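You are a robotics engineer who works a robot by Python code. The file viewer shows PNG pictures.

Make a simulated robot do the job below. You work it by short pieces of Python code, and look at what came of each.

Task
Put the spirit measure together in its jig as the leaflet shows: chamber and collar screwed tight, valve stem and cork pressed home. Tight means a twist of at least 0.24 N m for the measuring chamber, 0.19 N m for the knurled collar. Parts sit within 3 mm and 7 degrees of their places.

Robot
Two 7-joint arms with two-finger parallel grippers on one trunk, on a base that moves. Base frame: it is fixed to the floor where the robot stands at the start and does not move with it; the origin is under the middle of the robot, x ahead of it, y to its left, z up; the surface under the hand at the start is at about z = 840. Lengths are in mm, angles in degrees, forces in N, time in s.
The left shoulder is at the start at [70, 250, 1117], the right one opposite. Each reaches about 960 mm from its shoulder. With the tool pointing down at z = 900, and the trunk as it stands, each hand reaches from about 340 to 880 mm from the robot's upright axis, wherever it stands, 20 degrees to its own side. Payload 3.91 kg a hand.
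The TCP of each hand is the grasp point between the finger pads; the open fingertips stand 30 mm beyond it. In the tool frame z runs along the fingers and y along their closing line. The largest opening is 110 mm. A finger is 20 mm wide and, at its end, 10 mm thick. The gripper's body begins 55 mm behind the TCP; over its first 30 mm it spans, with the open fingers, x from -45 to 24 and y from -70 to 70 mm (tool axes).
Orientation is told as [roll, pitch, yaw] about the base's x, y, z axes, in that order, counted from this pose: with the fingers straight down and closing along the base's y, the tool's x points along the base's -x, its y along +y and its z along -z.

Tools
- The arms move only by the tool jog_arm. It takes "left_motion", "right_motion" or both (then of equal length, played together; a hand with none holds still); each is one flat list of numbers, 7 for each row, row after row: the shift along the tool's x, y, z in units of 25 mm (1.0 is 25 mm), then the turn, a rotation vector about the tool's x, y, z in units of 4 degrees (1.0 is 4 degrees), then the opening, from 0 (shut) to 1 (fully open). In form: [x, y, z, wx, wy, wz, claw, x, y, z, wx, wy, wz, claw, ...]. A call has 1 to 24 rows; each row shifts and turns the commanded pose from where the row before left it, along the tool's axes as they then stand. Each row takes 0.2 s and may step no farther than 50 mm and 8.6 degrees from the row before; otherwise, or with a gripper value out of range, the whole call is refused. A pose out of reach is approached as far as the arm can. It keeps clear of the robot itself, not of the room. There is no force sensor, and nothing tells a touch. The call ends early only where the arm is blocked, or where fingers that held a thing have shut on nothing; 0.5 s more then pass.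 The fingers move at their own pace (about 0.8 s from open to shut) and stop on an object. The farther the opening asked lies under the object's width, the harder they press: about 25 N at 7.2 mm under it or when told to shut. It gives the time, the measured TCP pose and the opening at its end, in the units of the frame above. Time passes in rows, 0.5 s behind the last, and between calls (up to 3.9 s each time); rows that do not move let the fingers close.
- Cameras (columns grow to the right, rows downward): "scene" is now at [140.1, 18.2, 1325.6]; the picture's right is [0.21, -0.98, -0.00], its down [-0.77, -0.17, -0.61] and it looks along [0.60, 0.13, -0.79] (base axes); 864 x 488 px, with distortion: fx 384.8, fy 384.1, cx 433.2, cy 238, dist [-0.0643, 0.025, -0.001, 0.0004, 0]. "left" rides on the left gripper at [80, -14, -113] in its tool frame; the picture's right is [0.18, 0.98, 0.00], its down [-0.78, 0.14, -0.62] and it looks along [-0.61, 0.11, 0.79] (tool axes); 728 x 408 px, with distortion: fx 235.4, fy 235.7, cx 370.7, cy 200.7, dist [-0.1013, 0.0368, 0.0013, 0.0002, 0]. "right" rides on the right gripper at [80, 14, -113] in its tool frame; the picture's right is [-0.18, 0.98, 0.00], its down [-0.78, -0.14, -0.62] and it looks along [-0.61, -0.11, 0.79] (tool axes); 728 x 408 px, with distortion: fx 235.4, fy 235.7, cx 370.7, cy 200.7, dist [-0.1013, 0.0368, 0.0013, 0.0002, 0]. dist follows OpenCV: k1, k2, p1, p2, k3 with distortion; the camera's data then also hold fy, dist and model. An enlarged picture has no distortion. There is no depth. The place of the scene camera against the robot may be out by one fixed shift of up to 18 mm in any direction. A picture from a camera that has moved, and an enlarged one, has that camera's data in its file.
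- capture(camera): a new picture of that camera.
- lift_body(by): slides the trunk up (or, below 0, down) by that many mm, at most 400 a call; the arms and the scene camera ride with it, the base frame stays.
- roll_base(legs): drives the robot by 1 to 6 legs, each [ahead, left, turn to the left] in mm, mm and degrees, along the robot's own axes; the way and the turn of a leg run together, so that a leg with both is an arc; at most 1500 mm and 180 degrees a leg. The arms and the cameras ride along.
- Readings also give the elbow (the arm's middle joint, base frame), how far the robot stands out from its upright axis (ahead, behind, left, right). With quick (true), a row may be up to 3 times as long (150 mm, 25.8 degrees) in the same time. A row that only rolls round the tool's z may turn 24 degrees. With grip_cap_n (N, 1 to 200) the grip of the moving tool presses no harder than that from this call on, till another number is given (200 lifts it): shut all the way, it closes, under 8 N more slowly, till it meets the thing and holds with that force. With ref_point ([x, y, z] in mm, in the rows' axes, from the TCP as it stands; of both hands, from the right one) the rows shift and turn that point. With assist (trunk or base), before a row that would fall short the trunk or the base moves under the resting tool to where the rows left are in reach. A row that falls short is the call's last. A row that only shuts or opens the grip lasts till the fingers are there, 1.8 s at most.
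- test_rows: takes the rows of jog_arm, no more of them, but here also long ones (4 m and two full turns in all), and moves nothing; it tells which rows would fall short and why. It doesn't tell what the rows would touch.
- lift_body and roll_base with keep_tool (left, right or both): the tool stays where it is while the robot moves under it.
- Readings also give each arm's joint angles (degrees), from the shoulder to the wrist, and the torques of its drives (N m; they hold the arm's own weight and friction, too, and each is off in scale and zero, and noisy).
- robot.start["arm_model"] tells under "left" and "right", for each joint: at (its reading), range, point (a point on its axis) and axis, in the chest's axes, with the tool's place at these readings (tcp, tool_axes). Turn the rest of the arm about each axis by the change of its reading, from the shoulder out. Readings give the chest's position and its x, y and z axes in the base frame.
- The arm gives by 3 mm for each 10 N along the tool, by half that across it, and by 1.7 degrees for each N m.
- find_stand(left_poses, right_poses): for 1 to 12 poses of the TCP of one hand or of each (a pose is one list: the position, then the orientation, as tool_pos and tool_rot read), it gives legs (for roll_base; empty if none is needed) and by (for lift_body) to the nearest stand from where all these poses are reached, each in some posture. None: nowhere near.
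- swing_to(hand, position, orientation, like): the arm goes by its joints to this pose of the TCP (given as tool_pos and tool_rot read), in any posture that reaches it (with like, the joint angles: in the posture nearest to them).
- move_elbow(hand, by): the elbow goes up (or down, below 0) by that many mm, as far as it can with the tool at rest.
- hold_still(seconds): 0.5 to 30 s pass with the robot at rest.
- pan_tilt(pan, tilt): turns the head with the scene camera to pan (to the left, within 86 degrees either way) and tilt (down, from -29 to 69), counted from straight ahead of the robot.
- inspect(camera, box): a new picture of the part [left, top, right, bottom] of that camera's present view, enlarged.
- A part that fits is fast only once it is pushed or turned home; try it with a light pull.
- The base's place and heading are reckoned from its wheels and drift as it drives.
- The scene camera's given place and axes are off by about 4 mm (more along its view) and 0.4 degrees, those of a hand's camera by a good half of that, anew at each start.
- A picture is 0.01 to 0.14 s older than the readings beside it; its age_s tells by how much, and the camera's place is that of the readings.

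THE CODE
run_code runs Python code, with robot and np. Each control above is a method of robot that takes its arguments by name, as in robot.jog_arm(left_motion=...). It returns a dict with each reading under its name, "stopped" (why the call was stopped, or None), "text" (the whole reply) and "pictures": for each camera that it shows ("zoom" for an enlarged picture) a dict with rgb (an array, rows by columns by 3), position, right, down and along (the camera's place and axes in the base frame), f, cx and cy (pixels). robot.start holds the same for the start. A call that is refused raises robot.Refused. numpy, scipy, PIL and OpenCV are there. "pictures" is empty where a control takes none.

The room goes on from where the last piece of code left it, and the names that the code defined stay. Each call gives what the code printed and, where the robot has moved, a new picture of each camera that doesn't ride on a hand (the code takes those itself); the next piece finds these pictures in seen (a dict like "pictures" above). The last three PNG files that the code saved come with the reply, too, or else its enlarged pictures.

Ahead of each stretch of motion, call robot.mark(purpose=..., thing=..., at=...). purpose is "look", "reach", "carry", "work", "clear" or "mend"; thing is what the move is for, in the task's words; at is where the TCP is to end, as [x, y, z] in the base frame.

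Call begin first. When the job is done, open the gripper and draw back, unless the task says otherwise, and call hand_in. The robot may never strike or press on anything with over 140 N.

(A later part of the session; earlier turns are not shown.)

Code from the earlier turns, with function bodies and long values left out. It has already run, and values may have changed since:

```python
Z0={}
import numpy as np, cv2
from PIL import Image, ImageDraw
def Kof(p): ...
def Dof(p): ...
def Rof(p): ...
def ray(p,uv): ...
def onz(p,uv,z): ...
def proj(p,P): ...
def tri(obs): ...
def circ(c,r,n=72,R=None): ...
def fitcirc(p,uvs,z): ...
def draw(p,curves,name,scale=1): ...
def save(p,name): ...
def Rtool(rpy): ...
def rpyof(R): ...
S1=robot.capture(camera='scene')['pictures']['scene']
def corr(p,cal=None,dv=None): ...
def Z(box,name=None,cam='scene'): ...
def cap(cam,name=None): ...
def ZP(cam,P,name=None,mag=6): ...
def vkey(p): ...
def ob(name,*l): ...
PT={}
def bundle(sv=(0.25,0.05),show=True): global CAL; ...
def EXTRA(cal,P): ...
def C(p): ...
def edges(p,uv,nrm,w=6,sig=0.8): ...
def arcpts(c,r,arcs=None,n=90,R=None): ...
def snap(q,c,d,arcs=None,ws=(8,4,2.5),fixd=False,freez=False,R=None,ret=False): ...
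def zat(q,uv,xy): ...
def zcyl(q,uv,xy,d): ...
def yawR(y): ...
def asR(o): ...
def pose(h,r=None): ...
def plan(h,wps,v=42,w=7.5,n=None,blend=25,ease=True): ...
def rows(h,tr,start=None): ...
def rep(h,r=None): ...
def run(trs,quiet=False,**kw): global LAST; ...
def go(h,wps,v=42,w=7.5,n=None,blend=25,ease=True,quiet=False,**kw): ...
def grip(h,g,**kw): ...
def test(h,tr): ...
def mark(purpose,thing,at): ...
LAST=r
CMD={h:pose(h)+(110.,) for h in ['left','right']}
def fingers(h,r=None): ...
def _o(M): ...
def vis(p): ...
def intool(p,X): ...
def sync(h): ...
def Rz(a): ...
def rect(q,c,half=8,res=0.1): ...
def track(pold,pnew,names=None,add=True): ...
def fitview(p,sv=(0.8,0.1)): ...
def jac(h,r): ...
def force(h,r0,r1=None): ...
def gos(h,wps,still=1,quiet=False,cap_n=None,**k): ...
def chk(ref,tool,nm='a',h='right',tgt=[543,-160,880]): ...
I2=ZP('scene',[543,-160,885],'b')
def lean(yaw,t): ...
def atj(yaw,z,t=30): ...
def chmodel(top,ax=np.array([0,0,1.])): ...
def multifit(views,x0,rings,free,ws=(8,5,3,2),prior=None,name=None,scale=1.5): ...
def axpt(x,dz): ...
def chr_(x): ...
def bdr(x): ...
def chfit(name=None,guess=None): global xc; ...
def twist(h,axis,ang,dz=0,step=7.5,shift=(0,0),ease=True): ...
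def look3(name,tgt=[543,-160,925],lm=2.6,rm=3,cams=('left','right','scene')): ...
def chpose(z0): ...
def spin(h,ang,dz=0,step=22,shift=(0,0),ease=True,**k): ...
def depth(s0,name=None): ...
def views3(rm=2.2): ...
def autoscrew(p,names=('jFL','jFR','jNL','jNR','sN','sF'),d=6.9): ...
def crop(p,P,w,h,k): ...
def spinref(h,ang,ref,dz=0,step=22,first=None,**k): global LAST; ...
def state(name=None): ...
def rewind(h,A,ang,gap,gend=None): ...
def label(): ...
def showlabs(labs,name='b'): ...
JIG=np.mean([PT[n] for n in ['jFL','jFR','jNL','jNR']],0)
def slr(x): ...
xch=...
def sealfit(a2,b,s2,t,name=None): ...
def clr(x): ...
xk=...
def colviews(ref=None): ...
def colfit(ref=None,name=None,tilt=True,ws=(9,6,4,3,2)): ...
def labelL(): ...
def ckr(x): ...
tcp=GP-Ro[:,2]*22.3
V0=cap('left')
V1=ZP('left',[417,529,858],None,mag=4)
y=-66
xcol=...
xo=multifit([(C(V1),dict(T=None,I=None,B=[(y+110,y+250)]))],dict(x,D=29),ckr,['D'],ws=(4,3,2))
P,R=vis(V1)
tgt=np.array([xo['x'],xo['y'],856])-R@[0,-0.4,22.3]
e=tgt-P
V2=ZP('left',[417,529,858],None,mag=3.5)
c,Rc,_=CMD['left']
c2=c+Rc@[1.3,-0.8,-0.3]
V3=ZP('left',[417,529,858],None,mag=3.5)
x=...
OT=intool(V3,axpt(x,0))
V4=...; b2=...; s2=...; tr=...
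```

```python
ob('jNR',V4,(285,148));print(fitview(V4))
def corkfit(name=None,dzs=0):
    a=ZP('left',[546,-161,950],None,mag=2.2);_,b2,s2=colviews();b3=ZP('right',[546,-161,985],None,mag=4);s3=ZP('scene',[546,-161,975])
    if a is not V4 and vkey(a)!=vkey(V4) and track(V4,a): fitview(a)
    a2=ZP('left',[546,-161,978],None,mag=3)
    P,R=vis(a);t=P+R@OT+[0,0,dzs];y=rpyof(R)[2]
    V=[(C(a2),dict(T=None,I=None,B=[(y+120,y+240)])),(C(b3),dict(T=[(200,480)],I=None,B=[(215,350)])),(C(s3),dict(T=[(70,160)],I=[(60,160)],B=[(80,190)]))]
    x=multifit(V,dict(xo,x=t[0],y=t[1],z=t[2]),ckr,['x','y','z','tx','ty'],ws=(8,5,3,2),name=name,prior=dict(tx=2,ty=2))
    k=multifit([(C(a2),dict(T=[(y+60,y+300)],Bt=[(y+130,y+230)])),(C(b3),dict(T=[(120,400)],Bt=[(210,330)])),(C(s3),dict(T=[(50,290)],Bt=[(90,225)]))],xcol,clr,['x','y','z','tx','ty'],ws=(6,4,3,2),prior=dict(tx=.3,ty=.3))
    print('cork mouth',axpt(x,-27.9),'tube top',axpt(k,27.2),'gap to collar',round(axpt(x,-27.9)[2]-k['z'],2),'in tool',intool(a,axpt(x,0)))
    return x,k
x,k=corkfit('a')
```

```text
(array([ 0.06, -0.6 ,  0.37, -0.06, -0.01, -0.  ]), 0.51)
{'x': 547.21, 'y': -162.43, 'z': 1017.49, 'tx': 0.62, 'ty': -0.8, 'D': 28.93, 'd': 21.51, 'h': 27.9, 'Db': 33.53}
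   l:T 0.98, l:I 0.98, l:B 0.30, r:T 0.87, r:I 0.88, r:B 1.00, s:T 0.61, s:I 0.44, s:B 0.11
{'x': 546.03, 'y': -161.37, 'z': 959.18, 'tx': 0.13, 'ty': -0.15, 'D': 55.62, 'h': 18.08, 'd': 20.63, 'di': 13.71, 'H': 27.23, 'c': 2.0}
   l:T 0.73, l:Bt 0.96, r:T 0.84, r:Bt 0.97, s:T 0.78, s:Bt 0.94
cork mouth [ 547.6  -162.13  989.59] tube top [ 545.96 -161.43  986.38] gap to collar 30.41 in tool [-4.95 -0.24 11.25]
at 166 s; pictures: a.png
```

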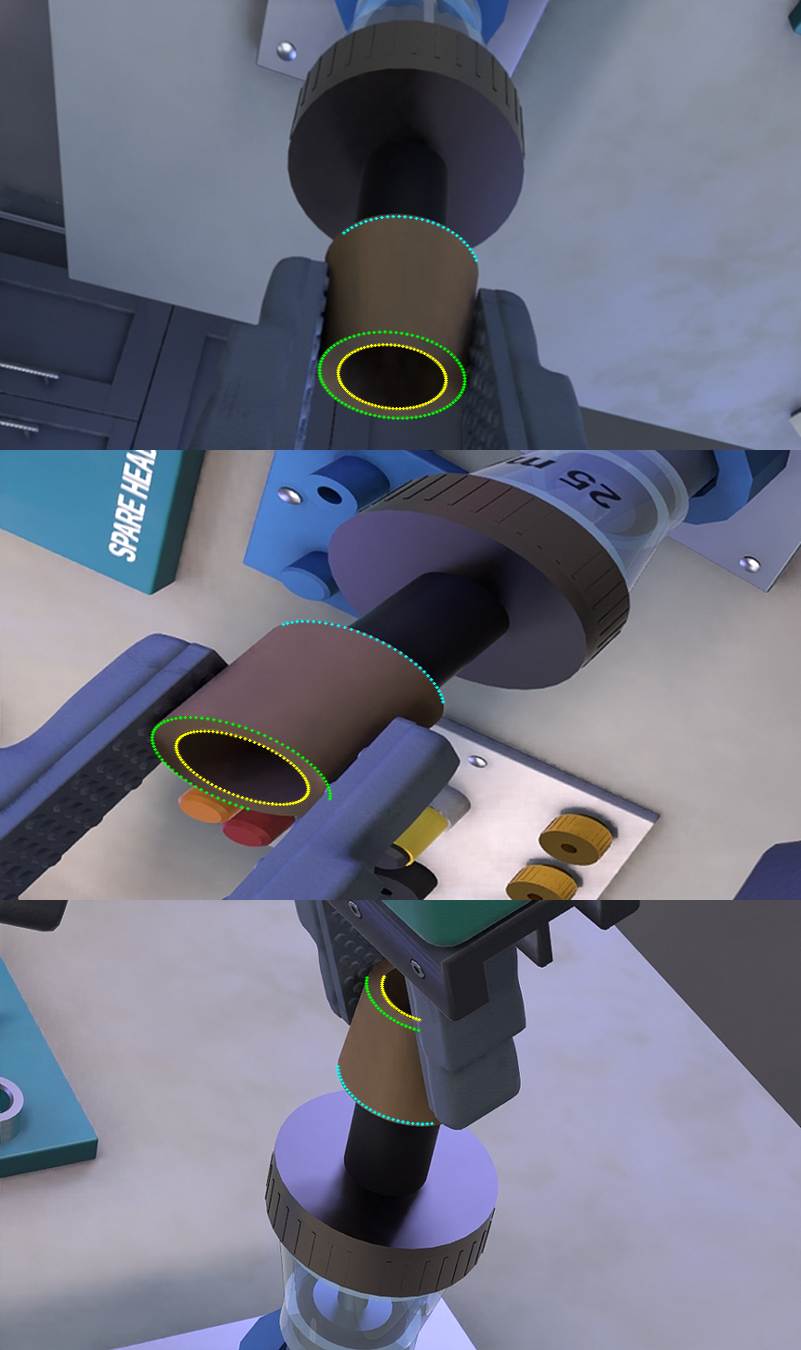

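```python
OT=np.array([-4.9,-0.3,11.1]);xo['Db']=34.0;xo['h']=28.0
r0=LAST;c=CMD['left'][0]
gos('left',[(c+[-1.4,0.6,-1.2],None,None),(c+[-1.4,0.6,-12],None,None)],v=3,blend=.7,still=0)
F=force('left',r0);print(F);x,k=corkfit()
if F[2]>-4:
    e=axpt(xcol,20)-axpt(x,-20);c=CMD['left'][0];print(e)
    gos('left',[(c+[e[0]*.7,e[1]*.7,-11],None,None)],v=4,still=0)
    F=force('left',r0);print(F)
x,k=corkfit('a')
```

```text
left t 168.2 pos [ 541.3 -155.2 1013.7] rot [  0.2 -19.8 -66.1] gap 29.9 | meas-cmd [-0.13  0.38  0.68] [ 0.26 -0.09 -0.03] stopped None
    q [ 99.6   6.2 -89.6  91.9  92.3 -72.4  20.8] tau [30.18  4.07 15.8  -2.66 -0.19  0.18  0.11] chest [   4.8   -2.1 1117.2]
[ 0.38 -0.11  0.14]
{'x': 544.15, 'y': -162.66, 'z': 1005.64, 'tx': 0.45, 'ty': -0.64, 'D': 28.93, 'd': 21.51, 'h': 28.0, 'Db': 34.0}
   l:T 0.99, l:I 1.00, l:B 1.00, r:T 0.60, r:I 0.49, r:B 0.53, s:T 0.74, s:I 0.32, s:B 1.00
{'x': 545.24, 'y': -161.8, 'z': 959.27, 'tx': 0.02, 'ty': -0.31, 'D': 55.62, 'h': 18.08, 'd': 20.63, 'di': 13.71, 'H': 27.23, 'c': 2.0}
   l:T 0.82, l:Bt 0.96, r:T 0.54, r:Bt 0.80, s:T 0.95, s:Bt 1.00
cork mouth [ 544.46 -162.45  977.74] tube top [ 545.09 -161.81  986.47] gap to collar 18.47 in tool [-4.59 -0.48 10.59]
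[ 1.66  0.89 -6.66]
left t 169.5 pos [ 543.7 -155.6 1002. ] rot [  0.2 -19.8 -66. ] gap 29.9 | meas-cmd [ 1.11 -0.64 -0.02] [ 0.26 -0.09  0.07] stopped None
    q [ 98.6   6.2 -90.2  92.   91.4 -71.7  20.8] tau [29.57  3.53 16.07 -2.49 -0.19  0.25  0.08] chest [   4.8   -2.1 1117.2]
[ 0.24 -0.73 -0.02]
{'x': 545.61, 'y': -162.67, 'z': 993.58, 'tx': 0.46, 'ty': -0.73, 'D': 28.93, 'd': 21.51, 'h': 28.0, 'Db': 34.0}
   l:T 1.00, l:I 1.00, l:B 1.00, r:T 0.59, r:I 0.52, r:B 0.65, s:T 0.91, s:I 0.56, s:B 1.00
{'x': 545.99, 'y': -161.69, 'z': 959.21, 'tx': 0.01, 'ty': 0.03, 'D': 55.62, 'h': 18.08, 'd': 20.63, 'di': 13.71, 'H': 27.23, 'c': 2.0}
   l:T 0.60, l:Bt 0.46, r:T 0.70, r:Bt 0.90, s:T 0.92, s:Bt 1.00
cork mouth [ 545.97 -162.45  965.68] tube top [ 546.01 -161.7   986.41] gap to collar 6.48 in tool [-4.62 -0.4  10.58]
at 170 s; pictures: scene, a.png
```

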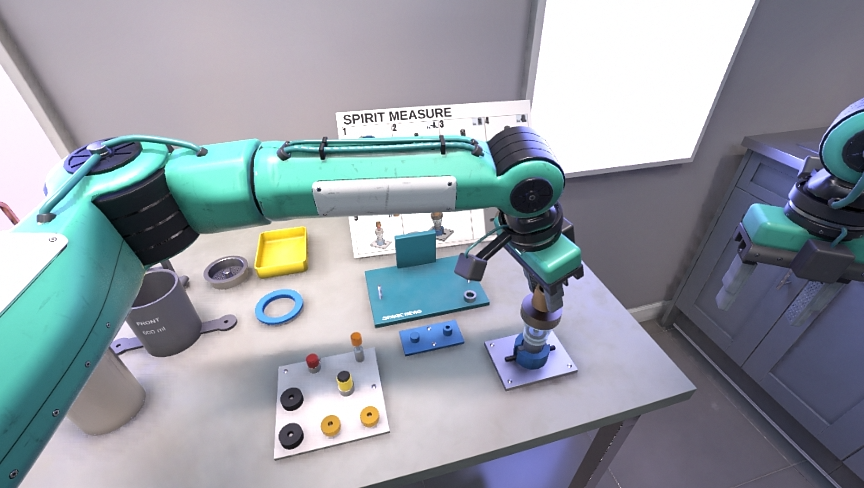

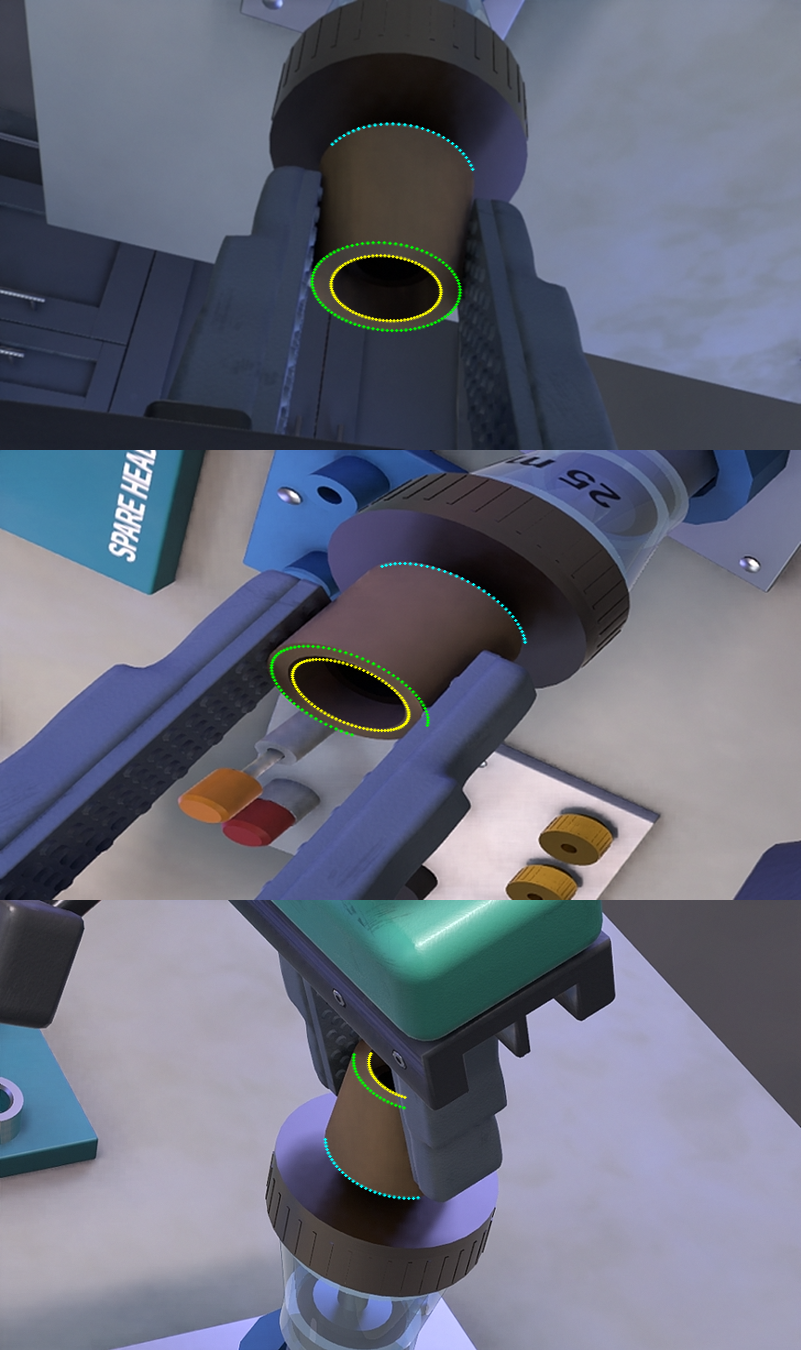

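```python
mark('work','cork',[543.8,-155,995.5])
c=CMD['left'][0]
gos('left',[(c+[0.1,0.6,-6],None,None),(c+[0.4,0,-15],None,None)],v=3,blend=1,still=1)
F=force('left',r0);print(F);x,k=corkfit('a')
```

```text
left t 171.4 pos [ 541.7 -152.8  995.4] rot [  0.3 -20.4 -66.1] gap 29.9 | meas-cmd [-1.29  2.16  8.38] [-0.25 -0.42  0.  ] stopped None
    q [ 97.9   6.6 -90.5  92.6  90.3 -70.9  21.2] tau [22.14  2.31  7.16 -1.98  0.19 -1.23  0.08] chest [   3.3   -1.3 1117.2]
[  0.57   0.93 -18.42]
{'x': 544.99, 'y': -160.92, 'z': 987.14, 'tx': -0.19, 'ty': -0.45, 'D': 28.93, 'd': 21.51, 'h': 28.0, 'Db': 34.0}
   l:T 0.51, l:I 0.53, l:B 0.80, r:T 0.97, r:I 1.00, r:B 1.00, s:T 0.96, s:I 0.96, s:B 0.89
{'x': 545.28, 'y': -161.11, 'z': 958.89, 'tx': -0.39, 'ty': -0.45, 'D': 55.62, 'h': 18.08, 'd': 20.63, 'di': 13.71, 'H': 27.23, 'c': 2.0}
   l:T 0.55, l:Bt 0.36, r:T 0.81, r:Bt 0.97, s:T 0.92, s:Bt 1.00
cork mouth [ 545.21 -161.01  959.24] tube top [ 545.06 -160.92  986.08] gap to collar 0.36 in tool [-4.44 -0.09 10.1 ]
at 171 s; pictures: scene, a.png
```

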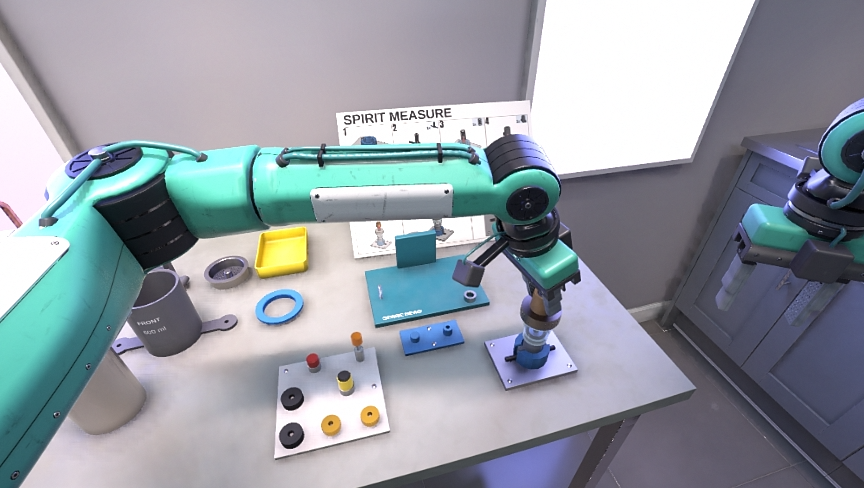

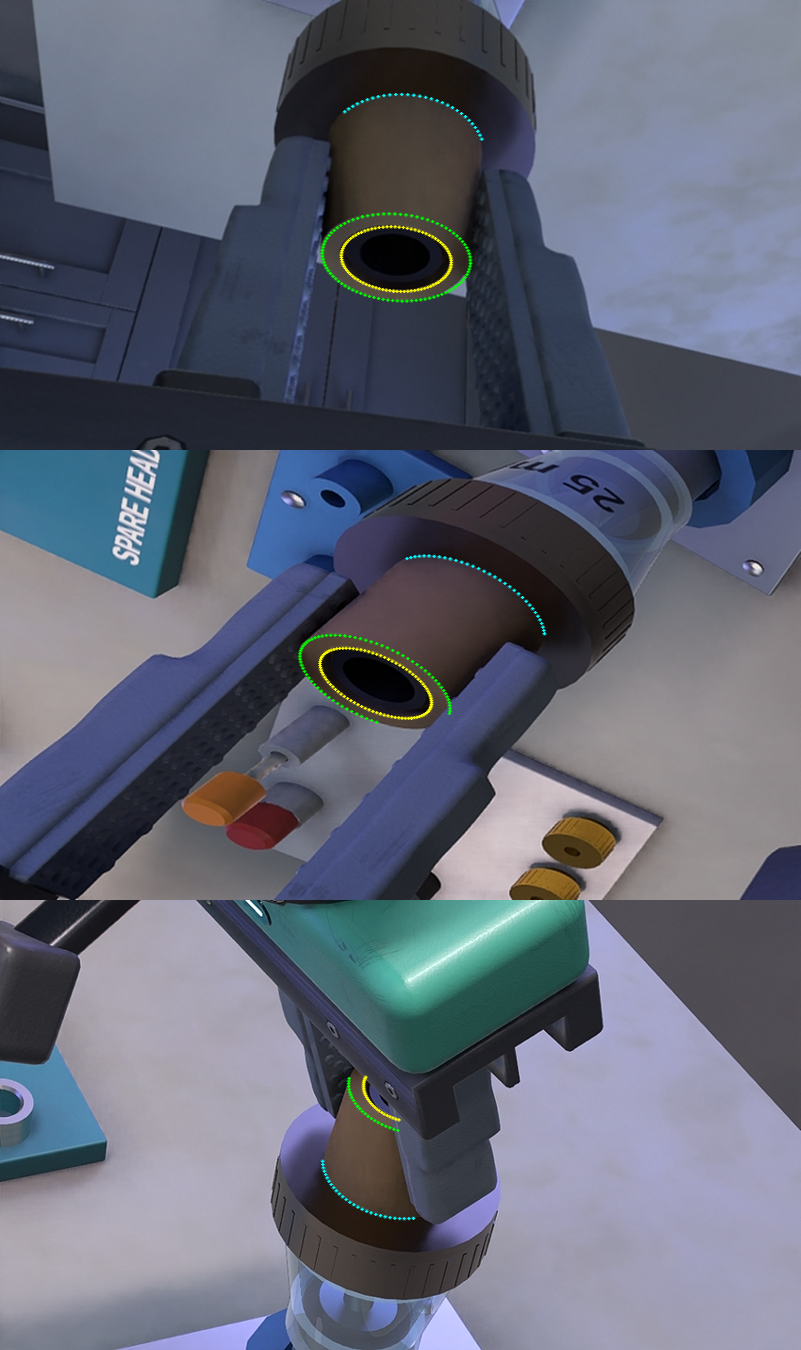

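```python
sA=ZP('scene',[546,-161,915]);track(I2,sA);fitview(sA)
c=CMD['left'][0]
gos('left',[([c[0],c[1]+0.3,997.2],None,None)],v=5,still=1)
F=force('left',r0);print(F)
xcol0=dict(xcol);xcol=dict(xcol,z=xcol['z']+LAST['left_tool_pos'][2]-995.5)
x,k=corkfit();xcol=xcol0
sB=ZP('scene',[546,-161,915])
Image.fromarray(np.hstack([crop(p,JIG+[0,0,60],750,900,1.8) for p in (sA,sB)])).save('a.png')
```

```text
left t 172.5 pos [ 542.8 -153.7  997.4] rot [  0.  -19.8 -66. ] gap 29.9 | meas-cmd [-0.19  0.96  0.2 ] [ 0.18  0.08 -0.  ] stopped None
    q [ 98.1   6.5 -90.2  92.3  90.9 -71.7  21. ] tau [31.13  3.13 16.56 -2.7  -0.29  0.16  0.04] chest [   3.3   -1.6 1116.4]
[0.29 0.11 1.77]
{'x': 545.55, 'y': -160.91, 'z': 989.42, 'tx': 0.15, 'ty': -0.16, 'D': 28.93, 'd': 21.51, 'h': 28.0, 'Db': 34.0}
   l:T 0.96, l:I 1.00, l:B 1.00, r:T 0.96, r:I 1.00, r:B 0.97, s:T 0.17, s:I 0.68, s:B 0.36
{'x': 545.54, 'y': -160.55, 'z': 960.93, 'tx': 0.22, 'ty': -0.35, 'D': 55.62, 'h': 18.08, 'd': 20.63, 'di': 13.71, 'H': 27.23, 'c': 2.0}
   l:T 0.77, l:Bt 0.76, r:T 0.90, r:Bt 1.00, s:T 0.95, s:Bt 1.00
cork mouth [ 545.63 -160.83  961.52] tube top [ 545.38 -160.66  988.13] gap to collar 0.58 in tool [-4.95 -0.23 11.33]
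at 173 s; pictures: scene, a.png
```

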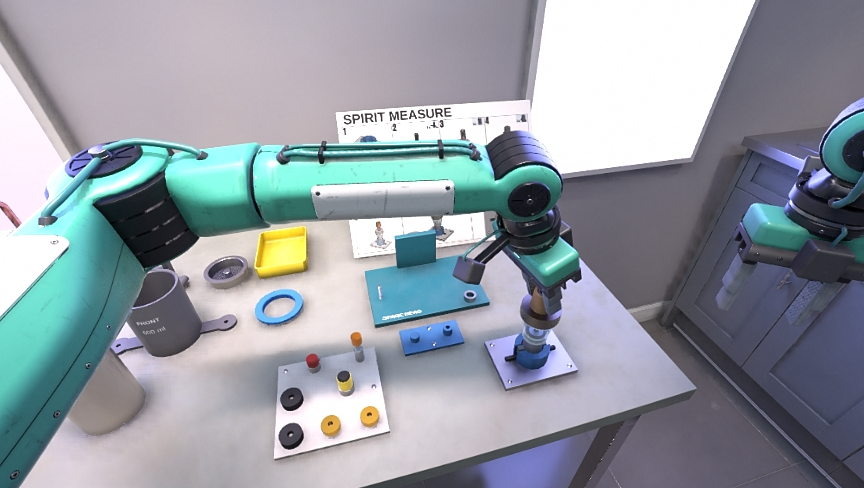

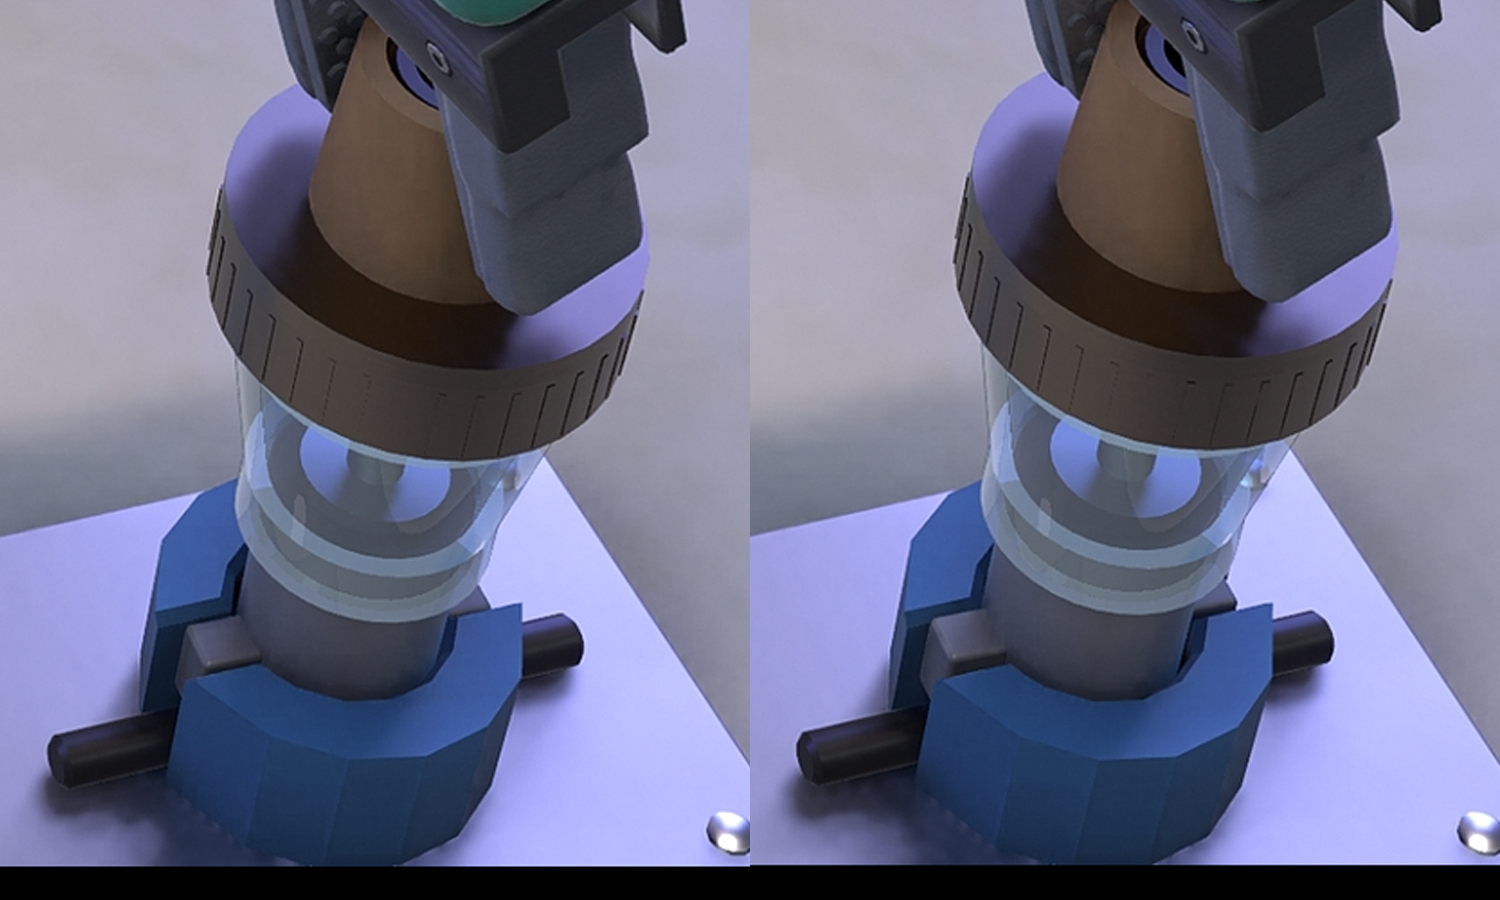

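```python
c=CMD['left'][0]
gos('left',[([c[0]+0.3,c[1]-0.4,993.2],None,None)],v=2.5,still=0);print(force('left',r0))
mark('clear','cork',[500,20,1090])
grip('left',56)
c,Rc,_=CMD['left']
gos('left',[(c-Rc[:,2]*50,None,70),([500,20,1090],None,100)],v=40,blend=25,still=0)
_,b2,s2=colviews();b3=ZP('right',[546,-161,940],'b',mag=2.8);s3=ZP('scene',[546,-161,930],'a',mag=4.8)
k=multifit([(C(b3),dict(T=[(120,400)],Bt=[(210,330)],Hi=None)),(C(s3),dict(T=[(50,290)],Bt=[(90,225)],Hi=None))],xcol,clr,['x','y','z','tx','ty'],ws=(5,3,2))
x=multifit([(C(b3),dict(T=None,I=None,B=[(215,340)])),(C(s3),dict(T=None,I=None,B=[(90,230)]))],dict(xo,x=k['x'],y=k['y'],z=k['z']+28),ckr,['x','y','z','tx','ty'],ws=(4,3,2))
xh=multifit([(C(b3),dict(Co=[(200,340)],Ci=[(200,340)],Do=[(200,340)])),(C(s3),dict(Co=[(80,240)],Ci=[(80,240)],Do=[(80,240)]))],xch,chr_,['x','y','z'],ws=(5,3,2))
print('jig',np.mean([PT[n] for n in ['jFL','jFR','jNL','jNR']],0),'cork gap',x['z']-28-k['z'])
F1=cap('scene');Image.fromarray(np.vstack([S1['rgb'],F1['rgb']])).save('c.png')
```

```text
left t 173.1 pos [ 542.6 -153.9  997.5] rot [ -0.1 -19.8 -66. ] gap 29.9 | meas-cmd [-0.69  1.16  4.3 ] [ 0.14  0.17 -0.03] stopped None
    q [ 98.4   6.4 -90.9  92.1  91.4 -71.   20.8] tau [28.03  4.18 13.78 -2.7  -0.46  0.09 -0.07] chest [   2.9   -1.5 1116.4]
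[ 2.3  -1.15 -4.7 ]
left t 173.9 pos [ 543.  -154.4  993.8] rot [ -0.1 -19.8 -66. ] gap 56.2 | meas-cmd [-0.29  0.66  0.6 ] [ 0.14  0.17 -0.03] stopped None
    q [ 98.3   6.4 -90.9  92.1  91.3 -71.   20.8] tau [30.09  3.81 15.9  -2.44 -0.2   0.09  0.09] chest [   3.2   -1.5 1116.3]
left t 176.1 pos [ 499.6   22.4 1090.8] rot [  0.2 -20.1 -66.1] gap 101.5 | meas-cmd [-0.4  2.4  0.8] [-0.02 -0.21 -0.03] stopped None
    q [104.7  31.7 -82.6 113.2 101.2 -79.4  17.6] tau [25.59  0.48 15.   -3.37 -0.12  0.07  0.11] chest [   3.7   -1.6 1117.4]
{'x': 545.96, 'y': -160.6, 'z': 959.21, 'tx': -0.03, 'ty': -0.13, 'D': 55.62, 'h': 18.08, 'd': 20.63, 'di': 13.71, 'H': 27.23, 'c': 2.0}
   r:T 0.90, r:Bt 1.00, r:Hi 1.00, s:T 0.98, s:Bt 1.00, s:Hi 1.00
{'x': 545.93, 'y': -160.6, 'z': 987.51, 'tx': 0.02, 'ty': -0.15, 'D': 28.93, 'd': 21.51, 'h': 28.0, 'Db': 34.0}
   r:T 1.00, r:I 1.00, r:B 1.00, s:T 1.00, s:I 1.00, s:B 1.00
{'x': 545.89, 'y': -160.59, 'z': 950.93, 'tx': 0.04, 'ty': -0.04, 'D': 47.71, 'Di': 41.52, 'h1': 15.94, 'h2': 45.95, 'h3': 55.96, 'd': 36.26, 'di': 29.92}
   r:Co 0.94, r:Ci 1.00, r:Do 1.00, s:Co 0.97, s:Ci 1.00, s:Do 1.00
jig [ 545.7 -160.9  849.7] cork gap 0.2996058608006251
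at 176 s; pictures: scene, b.png, a.png, c.png
```

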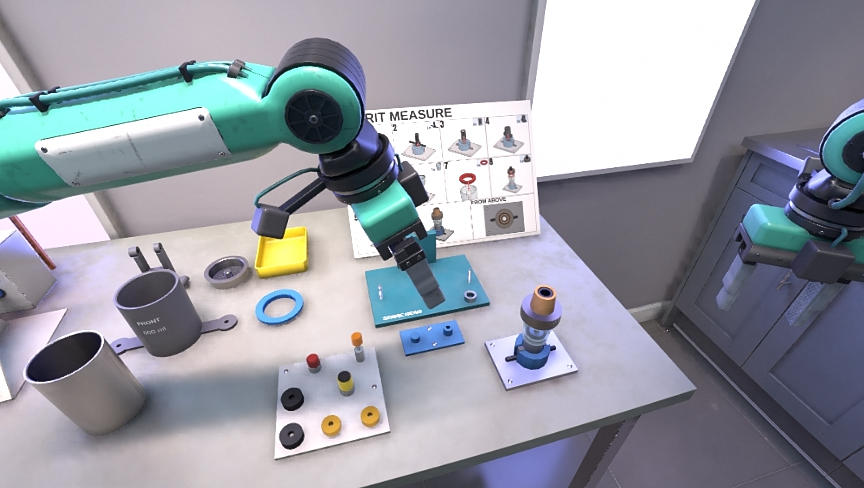

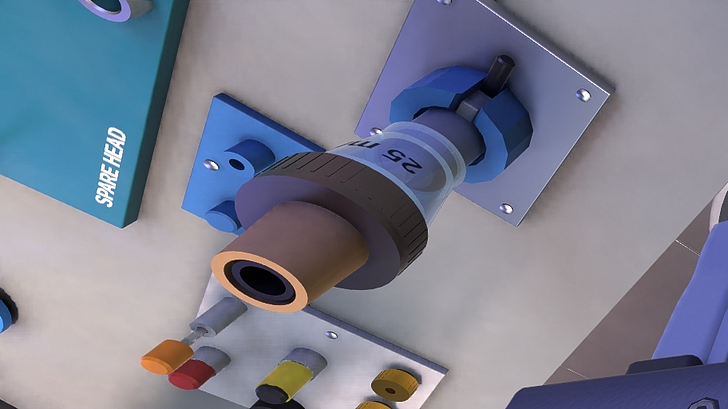

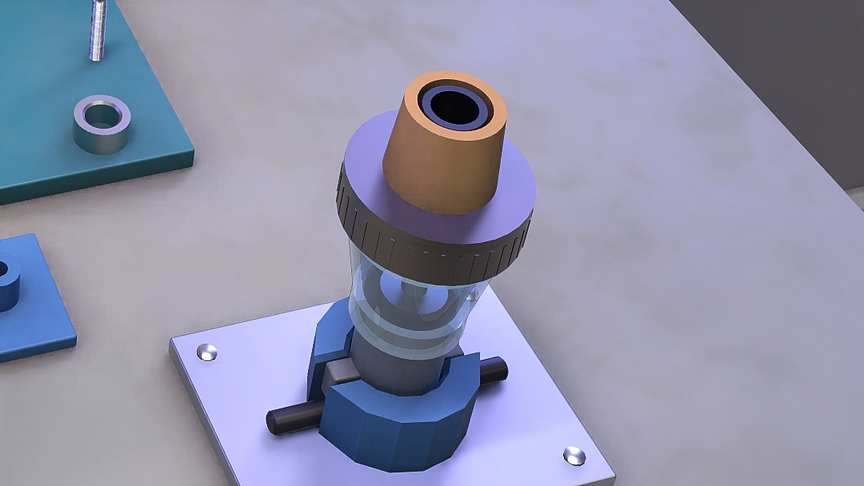

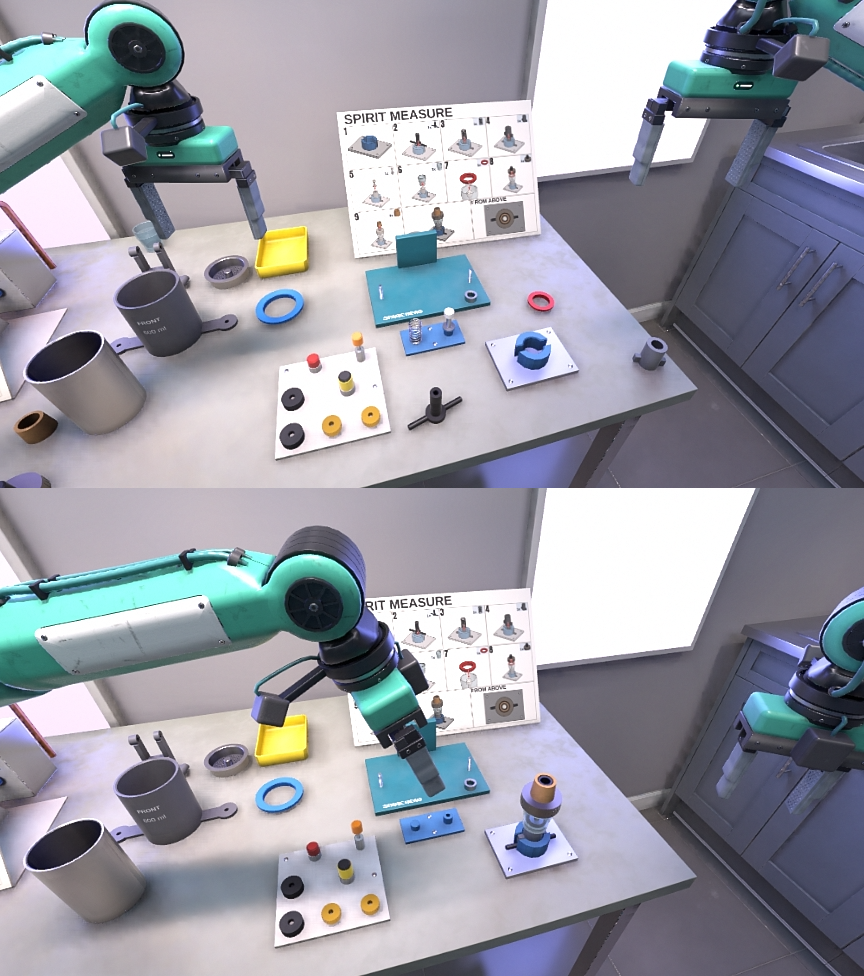

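Request:
hand_in()

```text
Handed in.
```

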